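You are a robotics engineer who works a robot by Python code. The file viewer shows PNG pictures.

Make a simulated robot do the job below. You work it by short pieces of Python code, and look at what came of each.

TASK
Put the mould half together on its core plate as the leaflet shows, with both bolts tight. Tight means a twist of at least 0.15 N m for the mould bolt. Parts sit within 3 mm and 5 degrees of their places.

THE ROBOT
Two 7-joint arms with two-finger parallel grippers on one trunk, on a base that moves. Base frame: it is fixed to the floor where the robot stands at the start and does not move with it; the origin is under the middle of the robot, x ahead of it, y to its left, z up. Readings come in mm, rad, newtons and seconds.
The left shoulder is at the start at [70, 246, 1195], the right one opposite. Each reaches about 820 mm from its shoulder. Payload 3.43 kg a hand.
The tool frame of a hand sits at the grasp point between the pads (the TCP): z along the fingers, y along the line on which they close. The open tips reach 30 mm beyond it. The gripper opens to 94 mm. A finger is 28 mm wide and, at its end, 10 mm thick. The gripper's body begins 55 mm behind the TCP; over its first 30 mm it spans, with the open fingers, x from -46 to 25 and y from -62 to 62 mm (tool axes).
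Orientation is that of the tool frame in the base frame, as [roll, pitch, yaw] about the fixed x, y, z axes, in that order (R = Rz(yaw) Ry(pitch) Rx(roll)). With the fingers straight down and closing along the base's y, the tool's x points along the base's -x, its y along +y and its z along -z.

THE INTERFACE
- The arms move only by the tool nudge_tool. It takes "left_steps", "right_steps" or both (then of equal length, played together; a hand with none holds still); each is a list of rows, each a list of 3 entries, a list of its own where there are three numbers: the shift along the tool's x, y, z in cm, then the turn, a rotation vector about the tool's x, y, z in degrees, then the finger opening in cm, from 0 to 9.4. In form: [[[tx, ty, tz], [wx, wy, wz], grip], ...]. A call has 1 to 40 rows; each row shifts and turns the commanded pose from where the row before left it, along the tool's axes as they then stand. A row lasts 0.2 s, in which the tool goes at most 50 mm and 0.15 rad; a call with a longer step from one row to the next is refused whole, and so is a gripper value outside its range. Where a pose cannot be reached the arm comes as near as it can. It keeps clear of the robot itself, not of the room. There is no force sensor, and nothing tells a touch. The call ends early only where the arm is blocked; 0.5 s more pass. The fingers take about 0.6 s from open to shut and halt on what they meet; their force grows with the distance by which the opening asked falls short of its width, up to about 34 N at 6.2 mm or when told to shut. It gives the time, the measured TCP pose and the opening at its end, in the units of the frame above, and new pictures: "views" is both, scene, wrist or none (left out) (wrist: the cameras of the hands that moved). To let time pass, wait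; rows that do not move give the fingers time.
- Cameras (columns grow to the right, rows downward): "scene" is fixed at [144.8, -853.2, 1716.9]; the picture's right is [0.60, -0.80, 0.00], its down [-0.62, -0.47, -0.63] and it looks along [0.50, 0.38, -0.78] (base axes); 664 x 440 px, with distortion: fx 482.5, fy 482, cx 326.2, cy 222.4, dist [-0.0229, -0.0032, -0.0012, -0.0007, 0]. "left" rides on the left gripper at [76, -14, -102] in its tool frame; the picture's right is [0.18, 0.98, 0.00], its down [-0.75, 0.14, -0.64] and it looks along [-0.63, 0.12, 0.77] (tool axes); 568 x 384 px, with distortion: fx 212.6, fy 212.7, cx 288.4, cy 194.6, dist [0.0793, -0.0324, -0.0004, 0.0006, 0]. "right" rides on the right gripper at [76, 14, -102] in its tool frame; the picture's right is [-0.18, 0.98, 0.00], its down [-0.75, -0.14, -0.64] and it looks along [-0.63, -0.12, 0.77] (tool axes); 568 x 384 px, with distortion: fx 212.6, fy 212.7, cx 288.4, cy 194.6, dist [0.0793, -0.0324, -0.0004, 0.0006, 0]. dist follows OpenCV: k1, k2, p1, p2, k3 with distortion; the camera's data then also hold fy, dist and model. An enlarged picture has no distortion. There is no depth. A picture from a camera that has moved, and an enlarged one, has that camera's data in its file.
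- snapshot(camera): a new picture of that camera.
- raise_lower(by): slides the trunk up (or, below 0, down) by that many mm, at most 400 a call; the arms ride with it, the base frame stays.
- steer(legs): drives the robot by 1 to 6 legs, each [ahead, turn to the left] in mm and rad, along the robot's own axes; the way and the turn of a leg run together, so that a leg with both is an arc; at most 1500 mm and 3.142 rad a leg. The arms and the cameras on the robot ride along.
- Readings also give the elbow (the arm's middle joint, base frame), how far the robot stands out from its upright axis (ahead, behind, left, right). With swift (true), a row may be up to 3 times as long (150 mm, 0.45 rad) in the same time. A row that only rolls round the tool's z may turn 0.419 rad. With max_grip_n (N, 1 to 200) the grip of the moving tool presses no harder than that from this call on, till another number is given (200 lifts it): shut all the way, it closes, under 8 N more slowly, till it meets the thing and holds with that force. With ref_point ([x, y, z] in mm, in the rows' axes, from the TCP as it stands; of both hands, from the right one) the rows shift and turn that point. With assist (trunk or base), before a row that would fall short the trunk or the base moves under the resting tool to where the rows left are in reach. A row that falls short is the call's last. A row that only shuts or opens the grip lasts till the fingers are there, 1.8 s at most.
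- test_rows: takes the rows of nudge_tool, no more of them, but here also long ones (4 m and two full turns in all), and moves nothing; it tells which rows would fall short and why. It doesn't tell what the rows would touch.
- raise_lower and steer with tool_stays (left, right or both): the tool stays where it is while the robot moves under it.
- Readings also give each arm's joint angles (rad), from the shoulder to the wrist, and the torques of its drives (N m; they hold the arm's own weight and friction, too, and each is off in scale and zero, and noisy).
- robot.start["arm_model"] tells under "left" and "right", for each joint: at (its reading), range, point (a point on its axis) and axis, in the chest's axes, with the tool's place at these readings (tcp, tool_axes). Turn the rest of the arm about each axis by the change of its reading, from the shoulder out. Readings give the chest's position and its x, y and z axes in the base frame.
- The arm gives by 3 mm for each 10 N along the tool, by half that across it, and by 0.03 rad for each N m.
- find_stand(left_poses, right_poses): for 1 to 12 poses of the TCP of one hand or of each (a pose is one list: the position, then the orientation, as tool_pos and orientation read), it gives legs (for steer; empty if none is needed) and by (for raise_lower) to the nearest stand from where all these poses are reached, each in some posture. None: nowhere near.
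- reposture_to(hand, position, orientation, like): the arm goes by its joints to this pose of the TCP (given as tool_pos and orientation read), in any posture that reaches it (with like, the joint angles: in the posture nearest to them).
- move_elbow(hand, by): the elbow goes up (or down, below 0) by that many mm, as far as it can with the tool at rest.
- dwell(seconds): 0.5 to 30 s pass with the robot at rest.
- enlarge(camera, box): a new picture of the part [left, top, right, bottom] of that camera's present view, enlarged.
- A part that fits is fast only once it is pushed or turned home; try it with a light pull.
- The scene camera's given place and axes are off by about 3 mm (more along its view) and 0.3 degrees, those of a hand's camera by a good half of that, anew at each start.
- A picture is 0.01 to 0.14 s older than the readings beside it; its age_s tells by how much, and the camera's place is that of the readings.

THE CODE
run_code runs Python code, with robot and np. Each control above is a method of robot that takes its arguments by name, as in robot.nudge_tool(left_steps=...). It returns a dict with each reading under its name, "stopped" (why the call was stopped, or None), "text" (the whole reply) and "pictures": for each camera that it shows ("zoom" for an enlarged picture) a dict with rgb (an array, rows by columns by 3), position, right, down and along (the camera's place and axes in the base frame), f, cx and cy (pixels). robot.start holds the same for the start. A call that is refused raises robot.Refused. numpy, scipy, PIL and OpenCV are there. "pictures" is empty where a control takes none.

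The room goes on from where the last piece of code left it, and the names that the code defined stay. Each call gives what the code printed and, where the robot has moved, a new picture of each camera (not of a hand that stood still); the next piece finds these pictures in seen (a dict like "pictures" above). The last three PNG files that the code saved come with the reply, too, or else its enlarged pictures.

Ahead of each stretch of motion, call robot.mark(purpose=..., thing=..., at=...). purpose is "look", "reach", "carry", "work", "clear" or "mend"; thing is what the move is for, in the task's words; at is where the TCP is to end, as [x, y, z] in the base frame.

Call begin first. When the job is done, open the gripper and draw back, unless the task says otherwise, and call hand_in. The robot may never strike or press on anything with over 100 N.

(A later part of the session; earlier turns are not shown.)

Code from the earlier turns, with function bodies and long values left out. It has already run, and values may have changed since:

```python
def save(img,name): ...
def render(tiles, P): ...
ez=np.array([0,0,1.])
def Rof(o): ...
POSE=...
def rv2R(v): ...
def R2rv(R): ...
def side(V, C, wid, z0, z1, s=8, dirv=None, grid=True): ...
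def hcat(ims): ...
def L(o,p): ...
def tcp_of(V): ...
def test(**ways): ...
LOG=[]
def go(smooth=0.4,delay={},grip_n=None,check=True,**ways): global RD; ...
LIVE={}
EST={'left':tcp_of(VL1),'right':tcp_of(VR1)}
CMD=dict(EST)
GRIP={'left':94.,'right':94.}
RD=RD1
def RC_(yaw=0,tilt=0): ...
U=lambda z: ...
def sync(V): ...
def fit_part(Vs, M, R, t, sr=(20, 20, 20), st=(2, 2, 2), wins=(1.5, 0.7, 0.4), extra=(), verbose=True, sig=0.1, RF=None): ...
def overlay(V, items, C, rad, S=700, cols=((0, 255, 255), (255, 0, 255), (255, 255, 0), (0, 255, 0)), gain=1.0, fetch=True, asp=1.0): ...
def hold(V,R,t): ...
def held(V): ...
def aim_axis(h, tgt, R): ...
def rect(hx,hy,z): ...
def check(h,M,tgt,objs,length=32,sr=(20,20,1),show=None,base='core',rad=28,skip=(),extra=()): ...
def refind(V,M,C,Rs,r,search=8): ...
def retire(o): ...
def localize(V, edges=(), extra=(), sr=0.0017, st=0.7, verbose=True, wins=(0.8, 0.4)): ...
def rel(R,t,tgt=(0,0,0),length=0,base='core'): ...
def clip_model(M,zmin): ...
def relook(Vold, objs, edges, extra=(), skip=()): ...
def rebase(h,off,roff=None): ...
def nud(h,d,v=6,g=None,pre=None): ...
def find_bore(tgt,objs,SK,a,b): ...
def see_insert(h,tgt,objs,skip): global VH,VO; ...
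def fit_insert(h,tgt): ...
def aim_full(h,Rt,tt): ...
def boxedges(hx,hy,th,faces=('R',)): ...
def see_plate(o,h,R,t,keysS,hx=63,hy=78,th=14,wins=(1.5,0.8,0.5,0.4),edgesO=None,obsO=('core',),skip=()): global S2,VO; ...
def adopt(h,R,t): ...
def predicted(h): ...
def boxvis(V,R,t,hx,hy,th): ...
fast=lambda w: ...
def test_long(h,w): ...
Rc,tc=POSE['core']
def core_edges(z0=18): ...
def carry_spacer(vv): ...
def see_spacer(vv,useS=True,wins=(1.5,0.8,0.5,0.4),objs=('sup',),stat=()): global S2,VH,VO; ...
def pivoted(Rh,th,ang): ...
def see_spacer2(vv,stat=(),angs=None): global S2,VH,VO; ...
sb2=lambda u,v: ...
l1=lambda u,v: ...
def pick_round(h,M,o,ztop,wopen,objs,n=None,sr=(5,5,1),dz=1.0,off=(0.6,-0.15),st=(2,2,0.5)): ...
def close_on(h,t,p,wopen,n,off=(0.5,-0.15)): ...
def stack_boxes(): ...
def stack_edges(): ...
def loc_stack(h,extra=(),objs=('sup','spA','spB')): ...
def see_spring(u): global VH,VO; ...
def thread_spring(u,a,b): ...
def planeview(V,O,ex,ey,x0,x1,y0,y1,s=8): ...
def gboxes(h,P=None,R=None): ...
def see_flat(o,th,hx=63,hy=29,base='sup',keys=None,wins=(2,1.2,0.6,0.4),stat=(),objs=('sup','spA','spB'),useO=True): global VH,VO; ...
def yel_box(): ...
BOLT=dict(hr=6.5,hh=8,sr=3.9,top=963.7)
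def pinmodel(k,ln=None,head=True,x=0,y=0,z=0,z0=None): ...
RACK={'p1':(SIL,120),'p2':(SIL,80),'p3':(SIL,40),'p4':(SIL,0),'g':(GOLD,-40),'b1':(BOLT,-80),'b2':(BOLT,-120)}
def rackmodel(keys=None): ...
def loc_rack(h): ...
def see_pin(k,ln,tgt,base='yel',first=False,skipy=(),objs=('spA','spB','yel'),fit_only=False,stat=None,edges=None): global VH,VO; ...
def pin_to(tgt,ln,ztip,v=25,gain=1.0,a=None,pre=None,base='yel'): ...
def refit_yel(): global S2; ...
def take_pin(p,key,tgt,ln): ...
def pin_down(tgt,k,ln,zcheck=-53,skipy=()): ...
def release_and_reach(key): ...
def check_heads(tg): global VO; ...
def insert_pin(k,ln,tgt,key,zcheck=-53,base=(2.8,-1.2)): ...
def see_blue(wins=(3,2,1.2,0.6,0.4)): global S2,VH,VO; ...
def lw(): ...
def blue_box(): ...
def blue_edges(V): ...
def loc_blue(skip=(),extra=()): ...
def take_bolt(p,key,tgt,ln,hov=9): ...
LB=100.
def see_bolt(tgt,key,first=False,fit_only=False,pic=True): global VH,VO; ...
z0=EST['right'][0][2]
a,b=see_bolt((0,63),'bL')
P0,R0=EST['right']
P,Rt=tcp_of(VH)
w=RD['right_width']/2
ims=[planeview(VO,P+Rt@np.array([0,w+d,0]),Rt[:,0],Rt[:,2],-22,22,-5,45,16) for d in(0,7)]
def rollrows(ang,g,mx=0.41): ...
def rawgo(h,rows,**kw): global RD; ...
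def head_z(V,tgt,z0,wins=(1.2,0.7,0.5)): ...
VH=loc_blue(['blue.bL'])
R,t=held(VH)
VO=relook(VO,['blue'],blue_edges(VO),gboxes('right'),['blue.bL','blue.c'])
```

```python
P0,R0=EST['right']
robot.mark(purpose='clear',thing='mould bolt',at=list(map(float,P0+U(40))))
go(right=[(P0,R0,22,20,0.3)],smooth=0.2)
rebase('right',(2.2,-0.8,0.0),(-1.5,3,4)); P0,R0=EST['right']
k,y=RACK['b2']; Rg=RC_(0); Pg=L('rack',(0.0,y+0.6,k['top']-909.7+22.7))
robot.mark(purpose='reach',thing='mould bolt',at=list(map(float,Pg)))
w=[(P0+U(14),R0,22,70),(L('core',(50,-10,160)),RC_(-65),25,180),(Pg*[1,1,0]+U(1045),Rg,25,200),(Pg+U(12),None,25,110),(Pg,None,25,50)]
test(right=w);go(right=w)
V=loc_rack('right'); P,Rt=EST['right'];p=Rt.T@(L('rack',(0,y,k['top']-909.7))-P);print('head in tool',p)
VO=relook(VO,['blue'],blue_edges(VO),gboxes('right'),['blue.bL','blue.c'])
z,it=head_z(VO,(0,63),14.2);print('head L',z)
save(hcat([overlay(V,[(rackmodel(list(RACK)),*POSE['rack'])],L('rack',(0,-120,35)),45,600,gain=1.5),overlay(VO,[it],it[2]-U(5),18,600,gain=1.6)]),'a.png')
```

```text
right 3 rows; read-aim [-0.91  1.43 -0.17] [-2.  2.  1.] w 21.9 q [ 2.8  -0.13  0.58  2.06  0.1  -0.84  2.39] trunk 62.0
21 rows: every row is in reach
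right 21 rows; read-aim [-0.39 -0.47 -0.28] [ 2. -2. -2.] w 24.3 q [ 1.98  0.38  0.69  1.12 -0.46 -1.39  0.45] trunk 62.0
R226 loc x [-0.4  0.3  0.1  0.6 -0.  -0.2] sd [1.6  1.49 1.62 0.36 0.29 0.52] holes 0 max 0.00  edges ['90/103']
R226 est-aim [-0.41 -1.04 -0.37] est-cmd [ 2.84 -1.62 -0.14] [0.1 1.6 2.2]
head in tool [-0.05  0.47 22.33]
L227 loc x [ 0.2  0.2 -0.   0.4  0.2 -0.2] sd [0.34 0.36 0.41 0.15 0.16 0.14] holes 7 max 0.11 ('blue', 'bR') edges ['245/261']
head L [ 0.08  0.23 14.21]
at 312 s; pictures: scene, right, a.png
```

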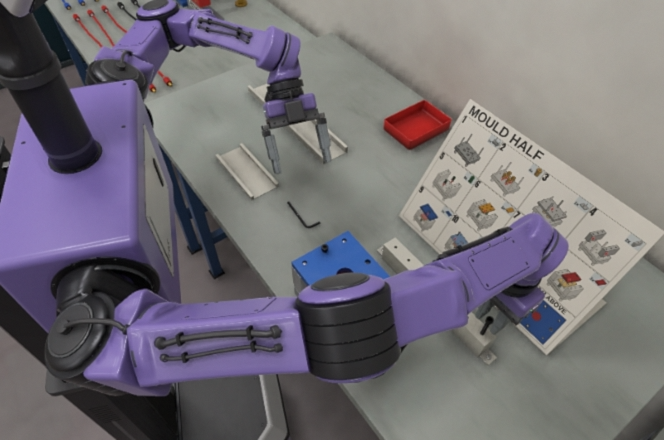

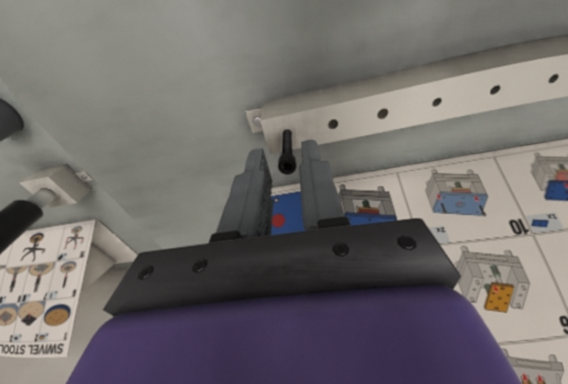

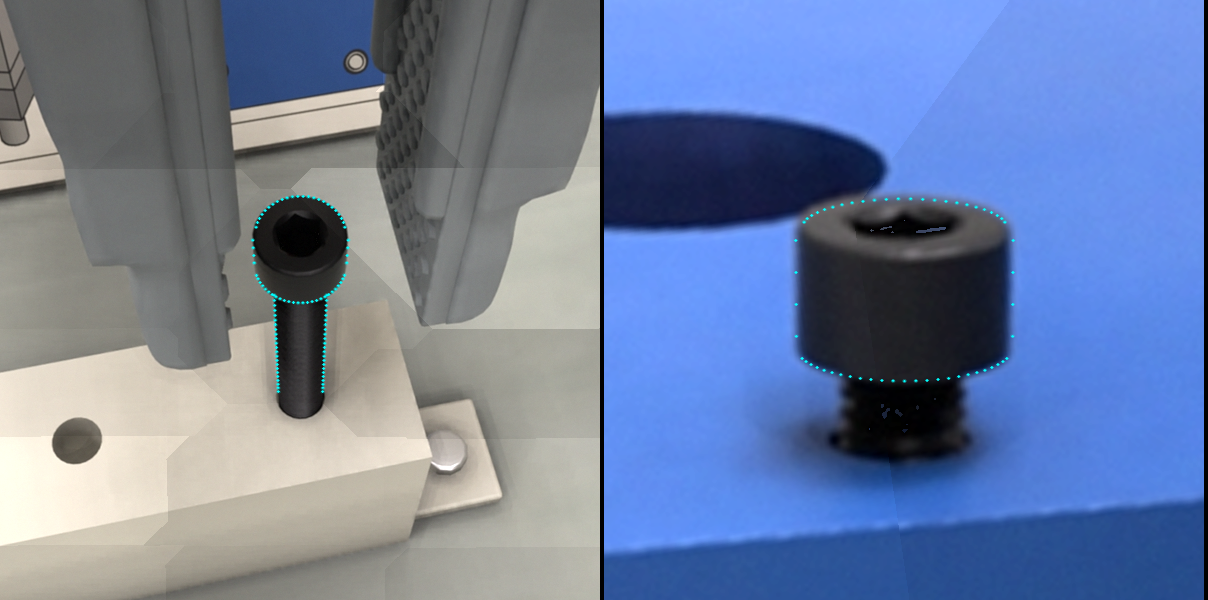

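```python
def head_box(tgt,z): return [(Rc,L('core',(*tgt,85)),(-7,-7,0),(7,7,z+0.5))]
take_bolt([p[0],p[1],23.3],'b2',(-0.2,-63.2),LB,hov=8)
SKBL=['blue.bL']
a,b=see_bolt((0,-63),'bR',first=True)
```

```text
right 5 rows; read-aim [-0.44  0.18 -0.01] [-1.  0. -0.] w 11.6 q [ 1.99  0.38  0.69  1.12 -0.46 -1.38  0.45] trunk 62.0
R228 loc x [-0.  -0.4 -0.3  0.1 -0.1 -0.1] sd [1.6  1.53 1.66 0.37 0.32 0.61] holes 0 max 0.00  edges ['49/58']
R228 est-aim [-0.29  0.02 -0.03] est-cmd [ 2.56 -1.6  -0.17] [-2.3  1.5  2.8]
held right [-0.26 -0.37 22.3 ] axis in tool [   -1.7    -0.2 -1000. ]
right 18 rows; read-aim [ 0.53 -0.35 -1.01] [ 1.  0. -2.] w 11.6 q [ 2.68  0.59  0.69  2.01 -0.37 -1.45  0.93] trunk 62.0
R229 loc x [-0.5  1.6  0.9 -0.2 -0.   1.1] sd [1.02 0.98 0.78 0.25 0.29 0.16] holes 5 max 0.08 ('blue', 'hFR') edges ['181/182']
R229 est-aim [-0.   -0.54  0.53] est-cmd [ 2.4  -1.58  0.66] [ 1.4  1.  -0.8]
L230 loc x [-0.1 -0.2  0.2 -0.1  0.   0. ] sd [0.32 0.36 0.4  0.14 0.16 0.14] holes 6 max 0.10 ('blue', 'hFR') edges ['244/261']
fit x [ 4.96 -0.41  0.    0.02  0.01 -0.38] sd [2.43 4.36 0.1  0.32 0.15 0.13]
   R229 0:54/60(0.02)
   L230 0:20/60(-0.04) 1:12/12(0.07)
held right [-0.27 -0.59 22.68] axis in tool [   -1.3    -5.2 -1000. ]
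top [ -0.01  -0.65 108.15] bottom [0.06 0.06 8.15] lean mrad [-0.7 -7.1]
torques [11.28, -1.82, 6.18, -5.04, -0.04, 0.1, -0.09]
at 317 s; pictures: scene, right, a.png
```

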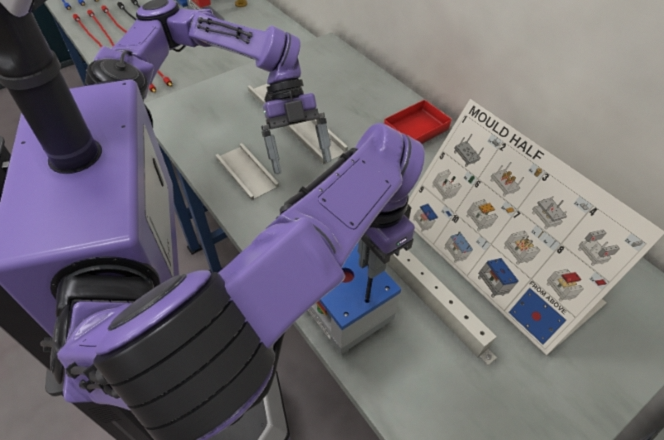

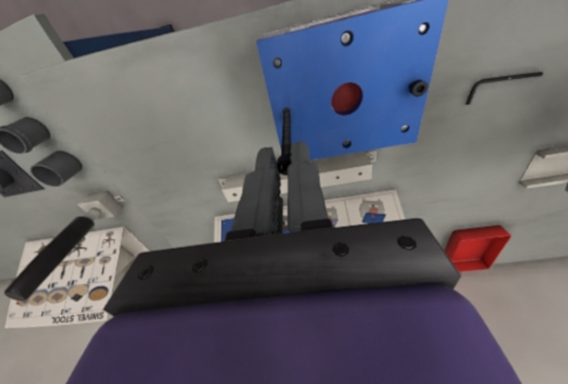

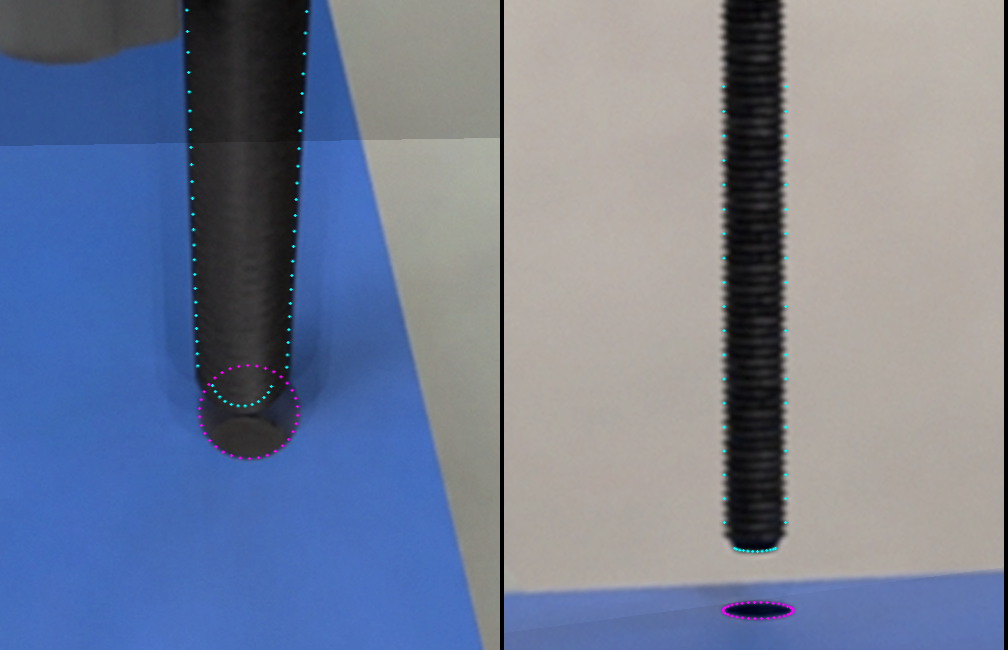

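```python
pin_to((-0.35,-63.3),LB,85-4.5,12,pre=4,base='core')
z0=EST['right'][0][2]; a,b=see_bolt((0,-63),'bR')
assert EST['right'][0][2]-z0<1.6 and np.hypot(*(a-b)[:2])<2,'resists'
pin_to((-0.3,-63.05),LB,66,16,base='core',gain=0.7)
z0=EST['right'][0][2]; a,b=see_bolt((0,-63),'bR')
assert EST['right'][0][2]-z0<1.6 and np.hypot(*(a-b)[:2])<2,'resists'
P0,R0=EST['right'];P,R=aim_axis('right',L('core',(0,-63,9.5+LB)),R0); P=P+0.3*(P0-P)*[1,1,0]
go(right=[(P+U(12),R,0,45),(P,R,0,12)],smooth=0.4)
z0=EST['right'][0][2]; a,b=see_bolt((0,-63),'bR')
assert EST['right'][0][2]-z0<1.6,'resists'
P0,R0=EST['right'];P,R=aim_axis('right',L('core',(0,-63,-2.2+LB)),R0); P=P+0.3*(P0-P)*[1,1,0]
go(right=[(P,R,0,12)],smooth=0.3)
VH=loc_blue(['blue.bL','blue.bR']);R,t=held(VH);rel(R,t,(0,-63,85),LB);print(RD['right_joint torques'],RD["right joints allow a turn about the tool's z of"])
```

```text
right 7 rows; read-aim [-0.02  0.2  -0.78] [1. 6. 1.] w 11.6 q [ 2.67  0.58  0.68  2.03 -0.4  -1.42  0.93] trunk 62.0
R231 loc x [-0.1  1.2  2.   0.   0.4  1. ] sd [1.01 0.97 0.78 0.23 0.27 0.16] holes 5 max 0.07 ('blue', 'hFR') edges ['181/182']
R231 est-aim [-0.82  0.28 -0.24] est-cmd [ 1.57 -1.28  0.43] [ 3.7  5.8 -0.5]
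L232 loc x [ 0.1  0.  -0.1  0.1  0.   0. ] sd [0.35 0.37 0.41 0.14 0.16 0.14] holes 6 max 0.20 ('blue', 'hFR') edges ['238/261']
fit x [-0.46 -1.04  0.    0.06 -0.01  0.  ] sd [2.32 2.77 0.1  0.18 0.13 0.3 ]
   R231 0:49/60(0.00)
   L232 0:24/60(-0.06)
held right [-0.34 -0.6  22.68] axis in tool [   -0.3    -4.7 -1000. ]
top [-1.27 -0.28 95.26] bottom [-1.69 -0.27 -4.74] lean mrad [ 4.3 -0.2]
torques [11.4, -1.73, 6.24, -4.78, -0.06, 0.04, -0.09]
right 6 rows; read-aim [1.06 0.95 0.02] [-7. -0.  0.] w 11.6 q [ 2.63  0.58  0.68  2.04 -0.45 -1.38  0.94] trunk 62.0
R233 loc x [ 0.6  0.7  1.1  0.1 -0.6  1. ] sd [0.98 0.96 0.77 0.21 0.26 0.15] holes 5 max 0.09 ('blue', 'gF') edges ['170/175']
R233 est-aim [ 0.48 -0.27  0.93] est-cmd [ 1.97 -1.5   1.35] [-1.7  4.8 -0.7]
L234 loc x [ 0.1  0.  -0.1  0.1  0.  -0. ] sd [0.35 0.37 0.42 0.15 0.16 0.14] holes 6 max 0.20 ('blue', 'hFR') edges ['240/261']
fit x [ 0.31 -0.14  0.    0.03 -0.02  0.  ] sd [2.58 2.84 0.1  0.16 0.13 0.3 ]
   R233 0:51/60(0.02)
   L234 0:33/60(-0.02)
held right [-0.37 -0.62 22.67] axis in tool [   -0.1    -5.  -1000. ]
top [ 0.08 -0.36 81.94] bottom [  0.36  -0.8  -18.06] lean mrad [-2.8  4.4]
torques [12.37, -1.76, 6.17, -4.65, -0.1, 0.09, -0.04]
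right 13 rows; read-aim [ 0.03 -0.05 -2.37] [-2. -7.  2.] w 11.6 q [ 2.53  0.58  0.64  2.09 -0.63 -1.21  0.94] trunk 62.0
R235 loc x [-0.1  0.4  1.7  0.3 -0.2  1.3] sd [0.92 0.98 0.74 0.15 0.2  0.15] holes 5 max 0.08 ('blue', 'hFL') edges ['154/155']
R235 est-aim [-0.46 -1.13 -1.  ] est-cmd [ 1.24 -2.73  0.35] [-1.5 -2.5 -0.4]
L236 loc x [-0.2 -0.1  0.2 -0.   0.1 -0. ] sd [0.32 0.36 0.39 0.14 0.16 0.14] holes 6 max 0.08 ('blue', 'hFL') edges ['243/261']
fit x [-0.36 -0.05 -0.    0.01 -0.08  0.  ] sd [4.81 4.85 0.1  0.17 0.16 0.3 ]
   R235 0:6/12(-0.00)
   L236 0:7/12(-0.02)
held right [-0.38 -0.7  22.67] axis in tool [   -0.1    -4.7 -1000. ]
top [ 0.09 -1.32 23.5 ] bottom [  0.78  -1.1  -76.49] lean mrad [-6.9 -2.2]
torques [12.09, -1.02, 5.88, -3.48, -0.2, -0.11, -0.07]
right 6 rows; read-aim [1.14 0.59 0.43] [0. 7. 1.] w 11.6 q [ 2.5   0.55  0.64  2.08 -0.63 -1.2   0.94] trunk 62.0
R237 loc x [-0.1 -0.3  1.5  0.2 -0.1  1.2] sd [0.92 0.98 0.72 0.14 0.19 0.15] holes 5 max 0.09 ('blue', 'gF') edges ['153/154']
R237 est-aim [ 0.7  -0.17  1.64] est-cmd [ 1.97 -2.92  2.  ] [-0.8  4.8 -0.7]
top [ 0.54 -0.39 14.44] bottom [ -0.19  -0.56 -85.55] lean mrad [7.2 1.7]
[12.17, -0.72, 5.62, -2.93, -0.01, 0.28, -0.15] [3.142, -5.061]
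at 325 s; pictures: scene, right, a.png
```

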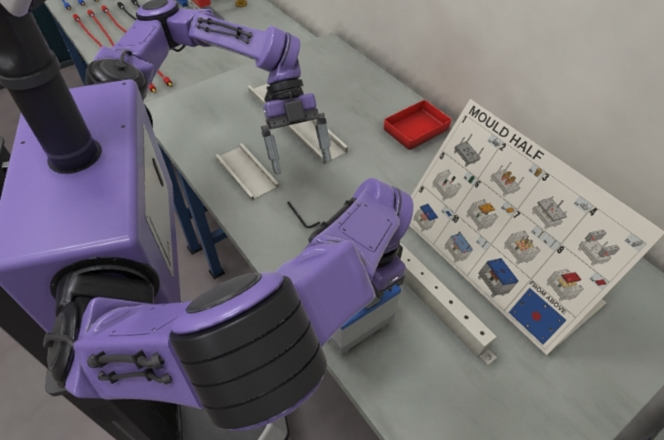

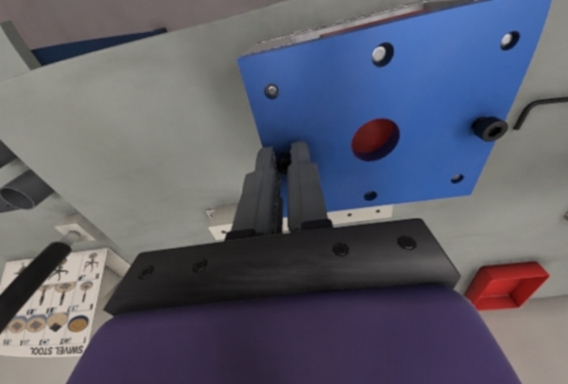

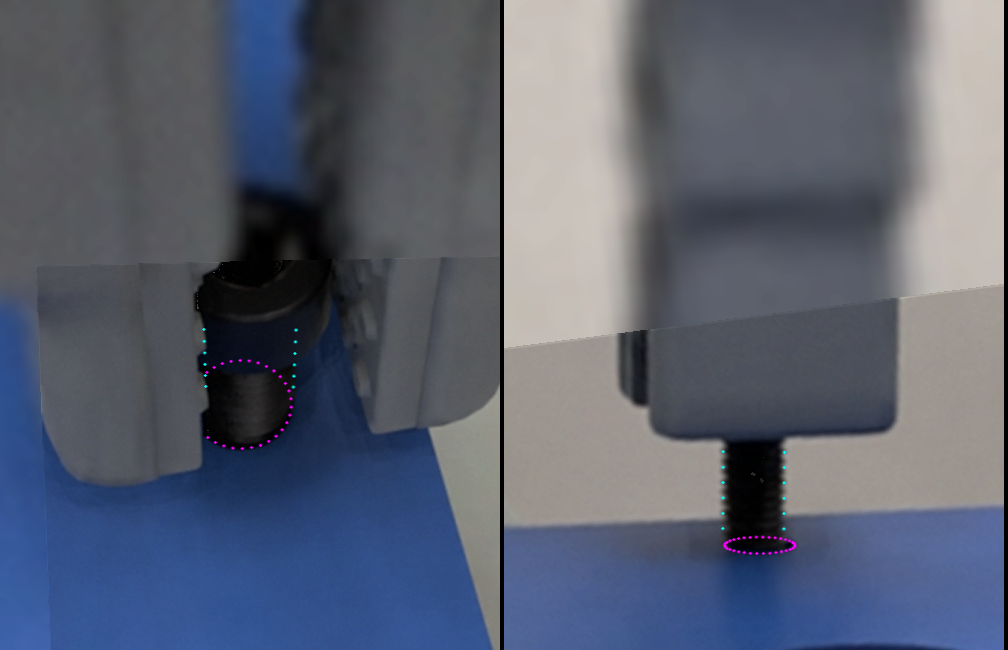

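```python
rows=rollrows(2.15,0)+rollrows(-6.28,20)+rollrows(6.28,0)
print(len(rows),robot.test_rows(right_steps=rollrows(2.15,0)+rollrows(-6.28,20))['text'])
robot.mark(purpose='work',thing='mould bolt',at=list(map(float,EST['right'][0])))
rawgo('right',rollrows(2.15,0))
def look_head(tgt,z,pic=True):
    global VH,VO
    VH=loc_blue(['blue.bL','blue.bR'],head_box((0,63),15)+head_box((0,-63),15))
    VO=relook(VO,['blue'],blue_edges(VO),gboxes('right')+head_box((0,63),15),['blue.bL','blue.bR','blue.c'])
    M=[('s',(0,0),6.5,-7.2,-1.2),('c',(0,0,-8),6.45,'near'),('c',(0,0,-0.4),6.1,'far')]
    R,t=fit_part([VH,VO],M,Rc,L('core',(*tgt,85+z)),sr=(.1,.1,.1),st=(0.5,0.5,1.0),wins=(1.0,0.7,0.5),verbose=False,extra=gboxes('right'))
    P,Rt=EST['right'];p=Rt.T@(t-P);hz=Rc.T@(t-tc)-[*tgt,85]
    print('head',hz.round(2),'in tool',p.round(2),'tool lean',(Rc.T@Rt[:,2]*1000).round(1)[:2],'allow',RD["right joints allow a turn about the tool's z of"])
    if pic: save(hcat([overlay(VH,[(M,R,t)],t-U(3),16,550,gain=2),overlay(VO,[(M,R,t)],t-U(3),20,550,gain=1.6)]),'a.png')
    return hz,p,t
hz,p,th=look_head((0,-63),14.0)
```

```text
38 every row is in reach
right 6 rows; read-aim [-1.67  0.26 -0.82] [-3. -1.  9.] w 11.6 q [ 2.76  0.06  0.3   2.08 -0.04 -0.85  2.47] tq [11.28, 1.31, 3.26, -5.16, 0.63, 0.77, -0.04]
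R238 loc x [ 0.8  0.7 -1.4  0.7 -0.1  0.4] sd [1.26 1.29 0.74 0.2  0.23 0.14] holes 3 max 0.08 ('blue', 'hFL') edges ['84/84']
R238 est-aim [-0.41 -0.94 -0.59] est-cmd [ 1.56 -3.85  1.41] [-4.   3.1  9. ]
L239 loc x [ 0.3 -0.5  0.2 -0.8 -0.3  0.2] sd [0.34 0.36 0.4  0.14 0.16 0.15] holes 6 max 0.13 ('blue', 'hFR') edges ['237/254']
head [-0.38 -0.11 13.97] in tool [ 0.28 -0.78 22.56] tool lean [-4.5 -8.9] allow [0.873, -6.283]
at 327 s; pictures: scene, right, a.png
```

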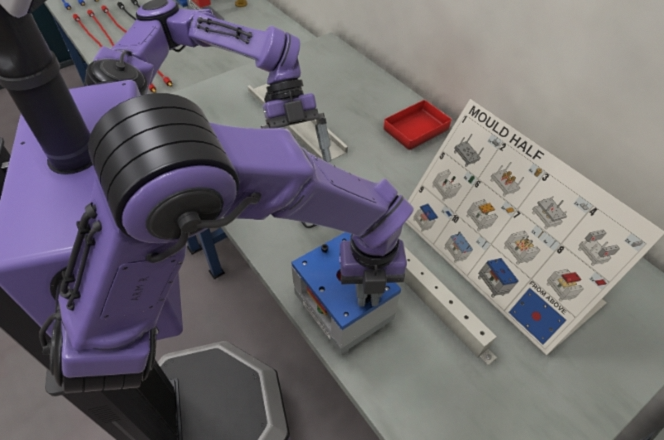

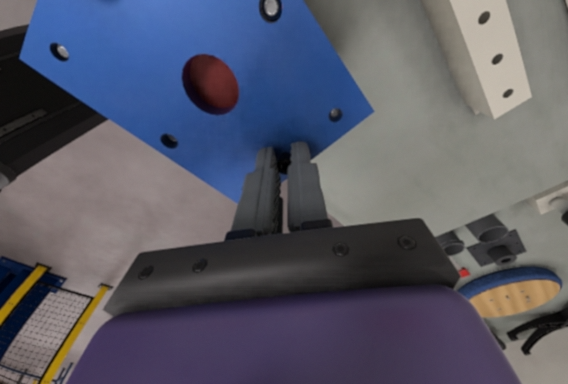

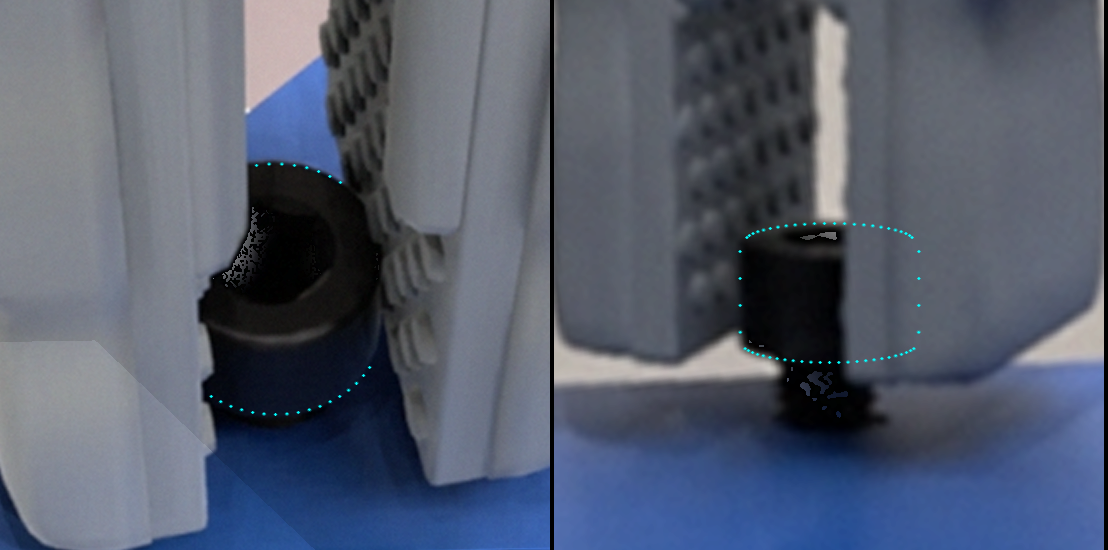

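```python
def back_rows(d_world,ang,g=22):
    # open while trimming, then unwind
    P,R=EST['right']; s=[round(float(x),4) for x in R.T@np.array(d_world,float)/10]
    return [[[0,0,0],[0,0,0],g/10],[s,[0,0,-8],g/10]]+rollrows(-ang+np.radians(8),g)
rawgo('right',back_rows([0,0,0.8],6.28))
hz,p,th=look_head((0,-63),14.0)
```

```text
right 17 rows; read-aim [ 0.64  2.2  -2.93] [-3. -1. -5.] w 22.3 q [ 1.84  0.88  1.37  2.08 -0.85 -1.82 -2.74] tq [13.88, -0.38, 9.15, -0.8, -0.06, 0.05, -0.07]
R240 loc x [ 0.3 -1.3  4.   1.  -0.3  0.9] sd [1.28 1.35 0.84 0.2  0.26 0.15] holes 3 max 0.07 ('blue', 'gF') edges ['88/88']
R240 est-aim [ 1.54  0.81 -2.24] est-cmd [ 3.11 -3.04 -0.83] [-7.7  1.8  1. ]
L241 loc x [ 0.2  0.5 -0.1  0.7 -0.1 -0.1] sd [0.36 0.37 0.4  0.15 0.16 0.14] holes 6 max 0.11 ('blue', 'hFR') edges ['225/249']
head [-0.09 -0.06 14.08] in tool [-1.23 -0.96 21.02] tool lean [ -2.1 -11.9] allow [6.283, -0.873]
at 331 s; pictures: scene, right, a.png
```

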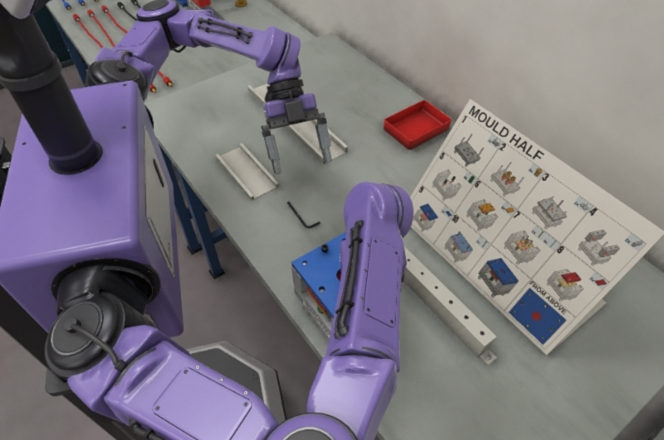

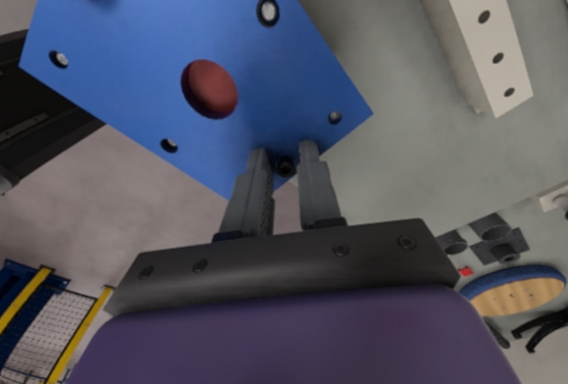

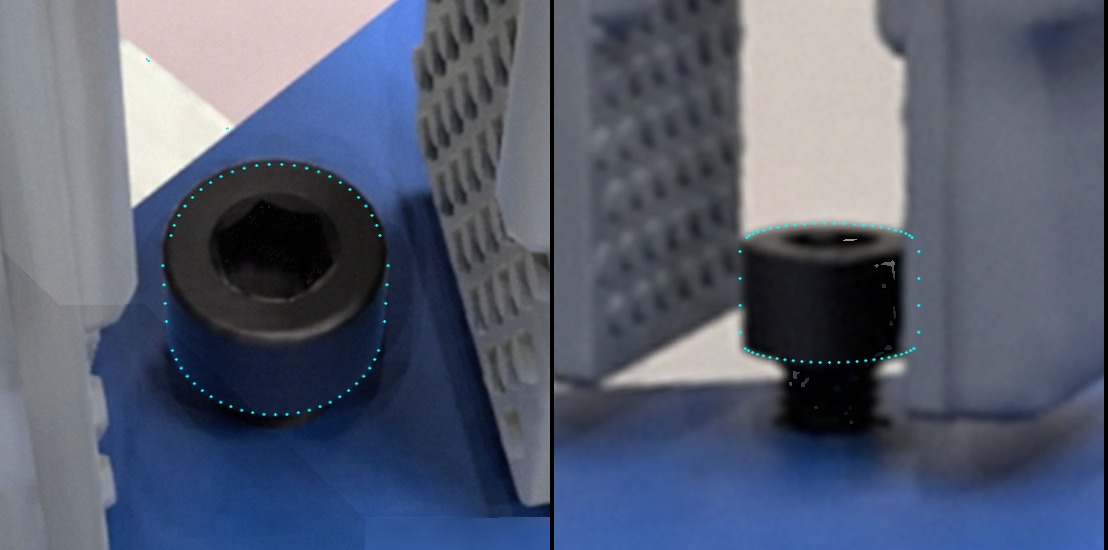

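```python
print(RD['right_elbow'])
def fwd_rows(d_tool,ang,mx=0.41):
    rows=[]
    if d_tool is not None: rows.append([[round(float(x),4) for x in np.array(d_tool)/10],[0,0,0],1.8])
    return rows+[[[0,0,0],[0,0,0],0]]+rollrows(ang,0,mx)
rawgo('right',fwd_rows([-0.9,-0.3,-1.5],6.28))
hz,p,th=look_head((0,-63),12.8)
```

```text
[218.9, -789.7, 1246.5]
right 18 rows; read-aim [-1.11  2.2  -1.5 ] [11.  2.  1.] w 11.4 q [ 2.76  0.07  0.3   2.08 -0.04 -0.85  2.47] tq [15.73, 2.57, 2.58, -7.38, -0.14, 0.11, -0.1]
R242 loc x [ 0.6  1.   1.3  1.2 -1.2  0.8] sd [1.27 1.34 0.8  0.2  0.25 0.15] holes 3 max 0.07 ('blue', 'gF') edges ['85/85']
R242 est-aim [-0.13 -0.17 -0.61] est-cmd [ 2.98 -3.21 -1.43] [0.3 1.8 1.6]
L243 loc x [-0.1  0.1 -0.   0.1 -0.   0. ] sd [0.34 0.37 0.4  0.14 0.16 0.14] holes 6 max 0.14 ('blue', 'hFR') edges ['236/251']
head [-0.4  -0.09 12.72] in tool [-0.42 -0.82 23.28] tool lean [-4.6 -4.4] allow [0.873, -6.283]
at 336 s; pictures: scene, right, a.png
```

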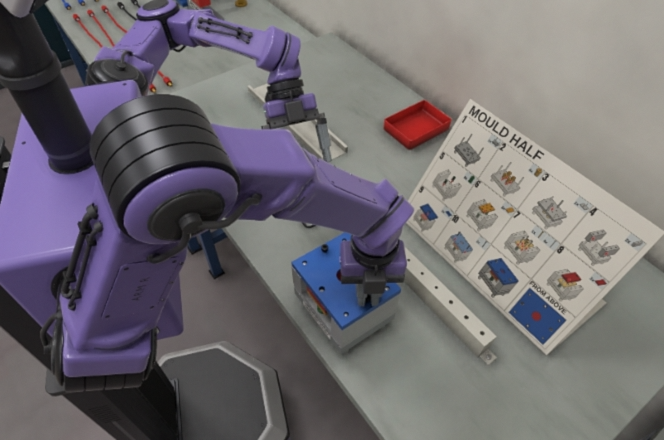

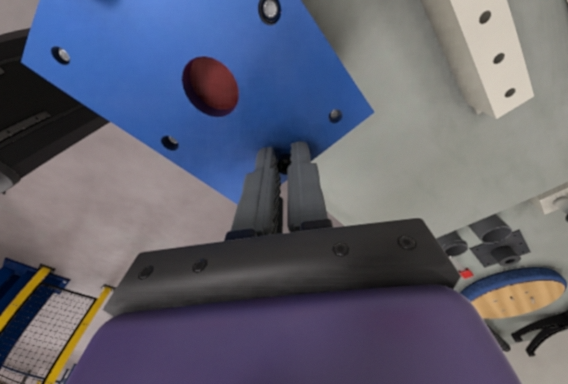

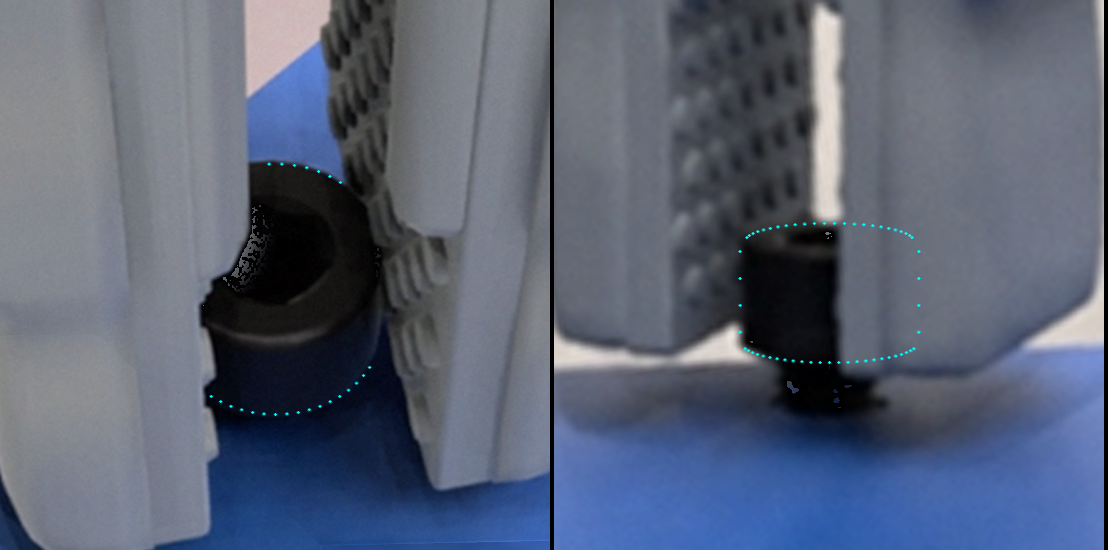

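```python
for i in range(3):
    z=hz[2]
    rawgo('right',back_rows([0,0,-1.25],6.28)+fwd_rows(None,6.28))
    hz,p,th=look_head((0,-63),z-1.25)
    assert abs(z-hz[2]-1.25)<0.45 and 21.5<p[2]<25.5
```

```text
right 34 rows; read-aim [-0.28  0.67  2.16] [ 1. -3. -7.] w 10.4 q [ 2.76  0.09  0.31  2.08 -0.07 -0.86  2.5 ] tq [13.51, 1.08, 1.5, -5.36, -0.27, -0.29, -0.05]
R244 loc x [ 0.9  2.3 -6.3  0.5 -0.1  0.5] sd [1.3  1.39 0.81 0.21 0.24 0.15] holes 3 max 0.21 ('blue', 'hFL') edges ['81/84']
R244 est-aim [0.29 0.07 2.51] est-cmd [ 3.27 -3.13  1.08] [ 4.5 -0.6  1. ]
L245 loc x [-0.2  0.1 -0.2  0.2  0.4 -0.1] sd [0.34 0.37 0.4  0.15 0.16 0.14] holes 6 max 0.15 ('blue', 'hFR') edges ['236/255']
head [-0.45 -0.24 11.4 ] in tool [-0.95 -0.86 25.86] tool lean [-3.7  0.3] allow [0.873, -6.283]
Traceback (most recent call last):
  File "code141", line 5, in <module>
    assert abs(z-hz[2]-1.25)<0.45 and 21.5<p[2]<25.5
           ^^^^^^^^^^^^^^^^^^^^^^^^^^^^^^^^^^^^^^^^^
AssertionError
at 344 s; pictures: scene, a.png
```

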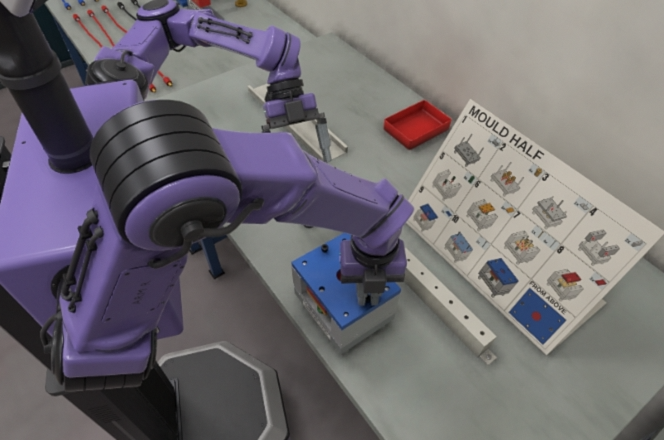

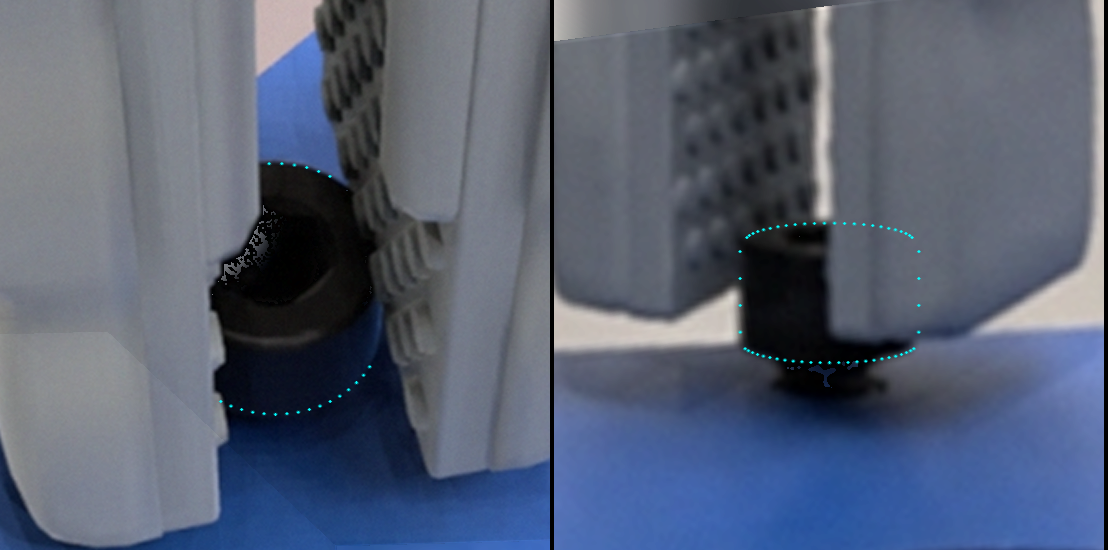

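```python
for i in range(2):
    z=hz[2]; dz=-1.25-0.4*(p[2]-24.0)
    P,Rt=EST['right']; d=0.4*(Rt@np.array([p[0]-0.1,0,0]))*[1,1,0]+U(dz)
    rawgo('right',back_rows(d,6.28)+fwd_rows(None,6.28))
    hz,p,th=look_head((0,-63),z-1.25)
    assert abs(z-hz[2]-1.25)<0.45 and 21.5<p[2]<27
```

```text
right 34 rows; read-aim [-0.84  1.06  0.34] [-4.  4. -1.] w 10.4 q [ 2.75  0.1   0.31  2.08 -0.09 -0.86  2.52] tq [13.17, 0.98, 1.48, -4.71, -0.1, -0.44, -0.06]
R246 loc x [ 0.1  1.8 -2.1  0.4 -1.3  0.8] sd [1.25 1.3  0.73 0.2  0.23 0.14] holes 3 max 0.07 ('blue', 'hFL') edges ['83/83']
R246 est-aim [-0.25 -0.15  0.43] est-cmd [ 3.02 -3.28  1.51] [1.6 1.7 1.5]
L247 loc x [-0.1  0.3 -0.2  0.2  0.  -0.1] sd [0.34 0.37 0.4  0.15 0.16 0.14] holes 6 max 0.11 ('blue', 'hFR') edges ['236/250']
head [-0.45 -0.21 10.15] in tool [-0.12 -0.86 25.54] tool lean [-5.  -3.2] allow [1.047, -6.283]
right 34 rows; read-aim [-1.22  2.27 -0.73] [-1. -2. -7.] w 10.4 q [ 2.74  0.11  0.32  2.08 -0.12 -0.86  2.54] tq [9.61, 0.52, 2.22, -4.36, 0.09, 0.15, -0.1]
R248 loc x [-0.5  1.1 -0.   0.5 -1.1  1.3] sd [1.26 1.29 0.73 0.2  0.23 0.14] holes 3 max 0.06 ('blue', 'hFL') edges ['84/84']
R248 est-aim [-0.01  0.05  0.37] est-cmd [ 3.01 -3.23  1.88] [-1.3  0.5 -5.6]
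L249 loc x [-0.2 -0.3  0.1 -0.6  0.   0.3] sd [0.34 0.38 0.42 0.16 0.16 0.15] holes 6 max 0.20 ('blue', 'hFR') edges ['230/248']
head [-0.32 -0.06  8.84] in tool [ 0.15 -0.87 25.34] tool lean [-2.9 -5.4] allow [1.047, -6.283]
at 361 s; pictures: scene, right, a.png
```

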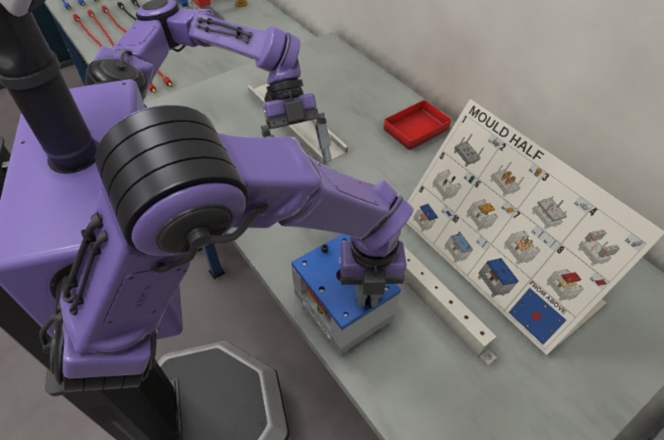

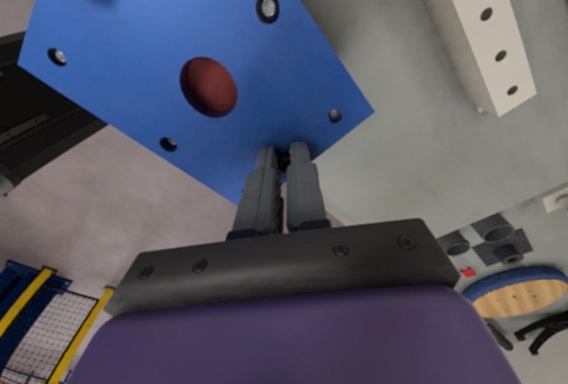

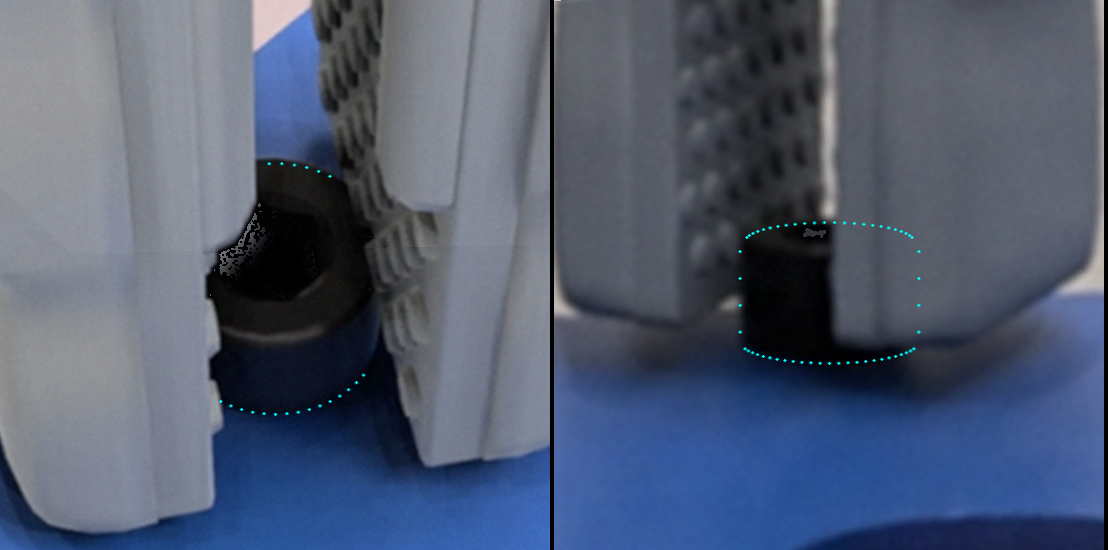

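```python
rawgo('right',back_rows([0,0,-0.6],6.28))
hz,p,th=look_head((0,-63),8.8)
```

```text
right 17 rows; read-aim [-0.82  1.42 -0.69] [-4.  5. -0.] w 21.4 q [ 1.81  0.89  1.39  2.08 -0.86 -1.83 -2.73] tq [13.84, -1.03, 8.69, -0.99, 0.07, -0.04, -0.1]
R250 loc x [ 0.6  0.3  1.5  0.2 -0.2 -0.5] sd [1.27 1.12 0.79 0.19 0.2  0.14] holes 4 max 0.06 ('blue', 'gF') edges ['83/83']
R250 est-aim [-0.15  0.43 -1.8 ] est-cmd [ 2.86 -2.8   0.08] [-6.2  3.8 -5.4]
L251 loc x [ 0.4  0.4 -0.1  0.  -0.1 -0.1] sd [0.36 0.38 0.42 0.16 0.16 0.15] holes 6 max 0.24 ('blue', 'hFR') edges ['226/246']
head [-0.35 -0.34  8.94] in tool [-0.14 -0.35 22.86] tool lean [ -4.5 -11.1] allow [6.283, -0.873]
at 365 s; pictures: scene, right, a.png
```

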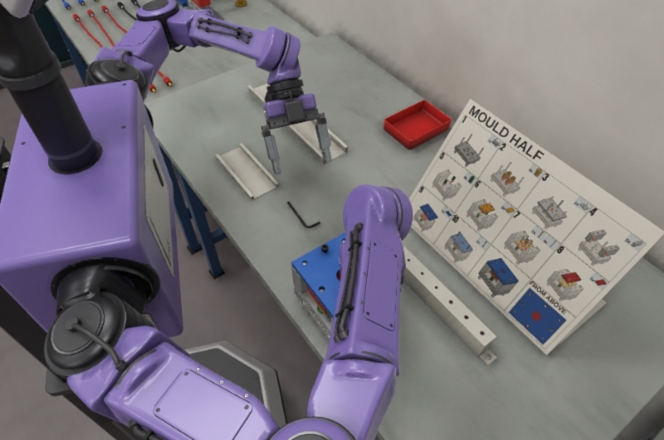

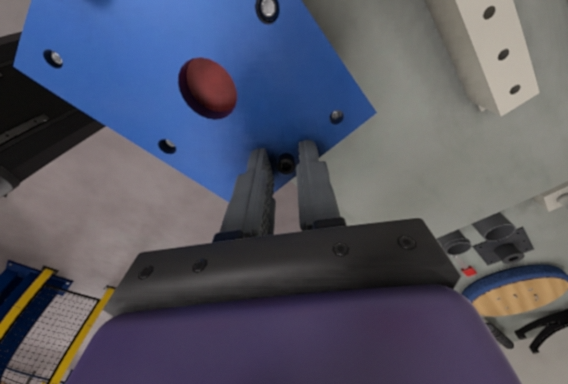

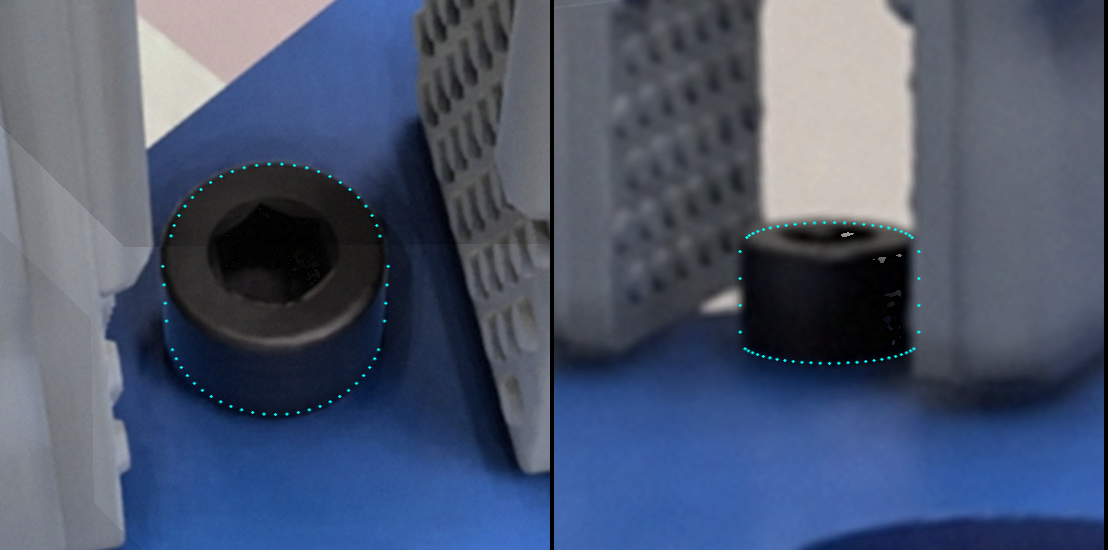

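```python
def hexview(V,t,s=28):
    P,Rt=tcp_of(V); ex=Rt[:,1]-ez*Rt[2,1];ex/=np.linalg.norm(ex); ey=np.cross(-ez,ex)
    X,Y=np.meshgrid(np.arange(-8,8,1/s),np.arange(-8,8,1/s)); Pw=t+X[...,None]*ex+Y[...,None]*ey
    base=render([V.c()],Pw); im=render([V.c(q) for q in V.tiles],Pw); k=im.sum(2)==0; im[k]=base[k]
    return np.clip(im.astype(float)*3,0,255).astype(np.uint8)
HX=[hexview(VH,th)]
rawgo('right',fwd_rows(None,3.28))
hz,p,th=look_head((0,-63),8.3);HX.append(hexview(VH,th))
tot=3.28
while RD['right_joint torques'][6]<0.04 and tot<5.4:
    rawgo('right',rollrows(0.4,0)); tot+=0.4; print('turned',tot)
hz,p,th=look_head((0,-63),8.1);HX.append(hexview(VH,th))
save(hcat(HX),'b.png')
```

```text
right 9 rows; read-aim [-0.27  1.39 -0.5 ] [ 2. -1. -5.] w 11.4 q [ 2.32  0.72  0.83  2.09 -0.77 -1.39  0.28] tq [12.76, -1.02, 6.46, -1.51, 0.25, -0.39, -0.03]
R252 loc x [ 0.1  2.2 -3.1 -0.2 -0.5  0.2] sd [1.47 1.2  0.97 0.21 0.21 0.23] holes 2 max 0.08 ('blue', 'hFR') edges ['121/122']
R252 est-aim [-0.48  0.48 -0.23] est-cmd [ 2.39 -2.32 -0.15] [-3.6  3.8 -6.1]
L253 loc x [-0.1  0.6 -0.   0.5 -0.  -0.2] sd [0.35 0.37 0.41 0.15 0.16 0.14] holes 6 max 0.09 ('blue', 'hBL') edges ['233/247']
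head [-0.13 -0.31  8.22] in tool [-0.14 -0.53 23.35] tool lean [-5.4 -8.7] allow [4.014, -4.189]
right 1 rows; read-aim [ 0.2   0.81 -0.37] [ 3. -0. -2.] w 11.4 q [ 2.38  0.67  0.76  2.09 -0.73 -1.32  0.62] tq [12.8, -1.61, 6.76, -2.83, 0.01, -0.68, -0.02]
turned 3.6799999999999997
right 1 rows; read-aim [ 0.2   0.81 -0.37] [1. 2. 0.] w 11.4 q [ 2.44  0.61  0.69  2.08 -0.69 -1.25  0.95] tq [13.28, -1.19, 6.68, -4.52, -0.24, -0.53, 0.06]
turned 4.08
R254 loc x [ 0.2  2.2 -1.9 -0.1 -0.4  0.6] sd [0.98 1.03 0.75 0.15 0.19 0.16] holes 5 max 0.10 ('blue', 'hFR') edges ['141/141']
R254 est-aim [ 0.33  0.18 -0.11] est-cmd [ 2.71 -2.13 -0.26] [-0.6  6.  -4. ]
L255 loc x [-0.5 -0.1 -0.  -0.1  0.3  0.1] sd [0.36 0.37 0.41 0.15 0.17 0.15] holes 6 max 0.14 ('blue', 'hFR') edges ['231/249']
head [-0.41 -0.31  8.64] in tool [ 0.01 -0.58 22.82] tool lean [-8.3 -6.5] allow [3.142, -4.887]
at 369 s; pictures: scene, right, a.png, b.png
```

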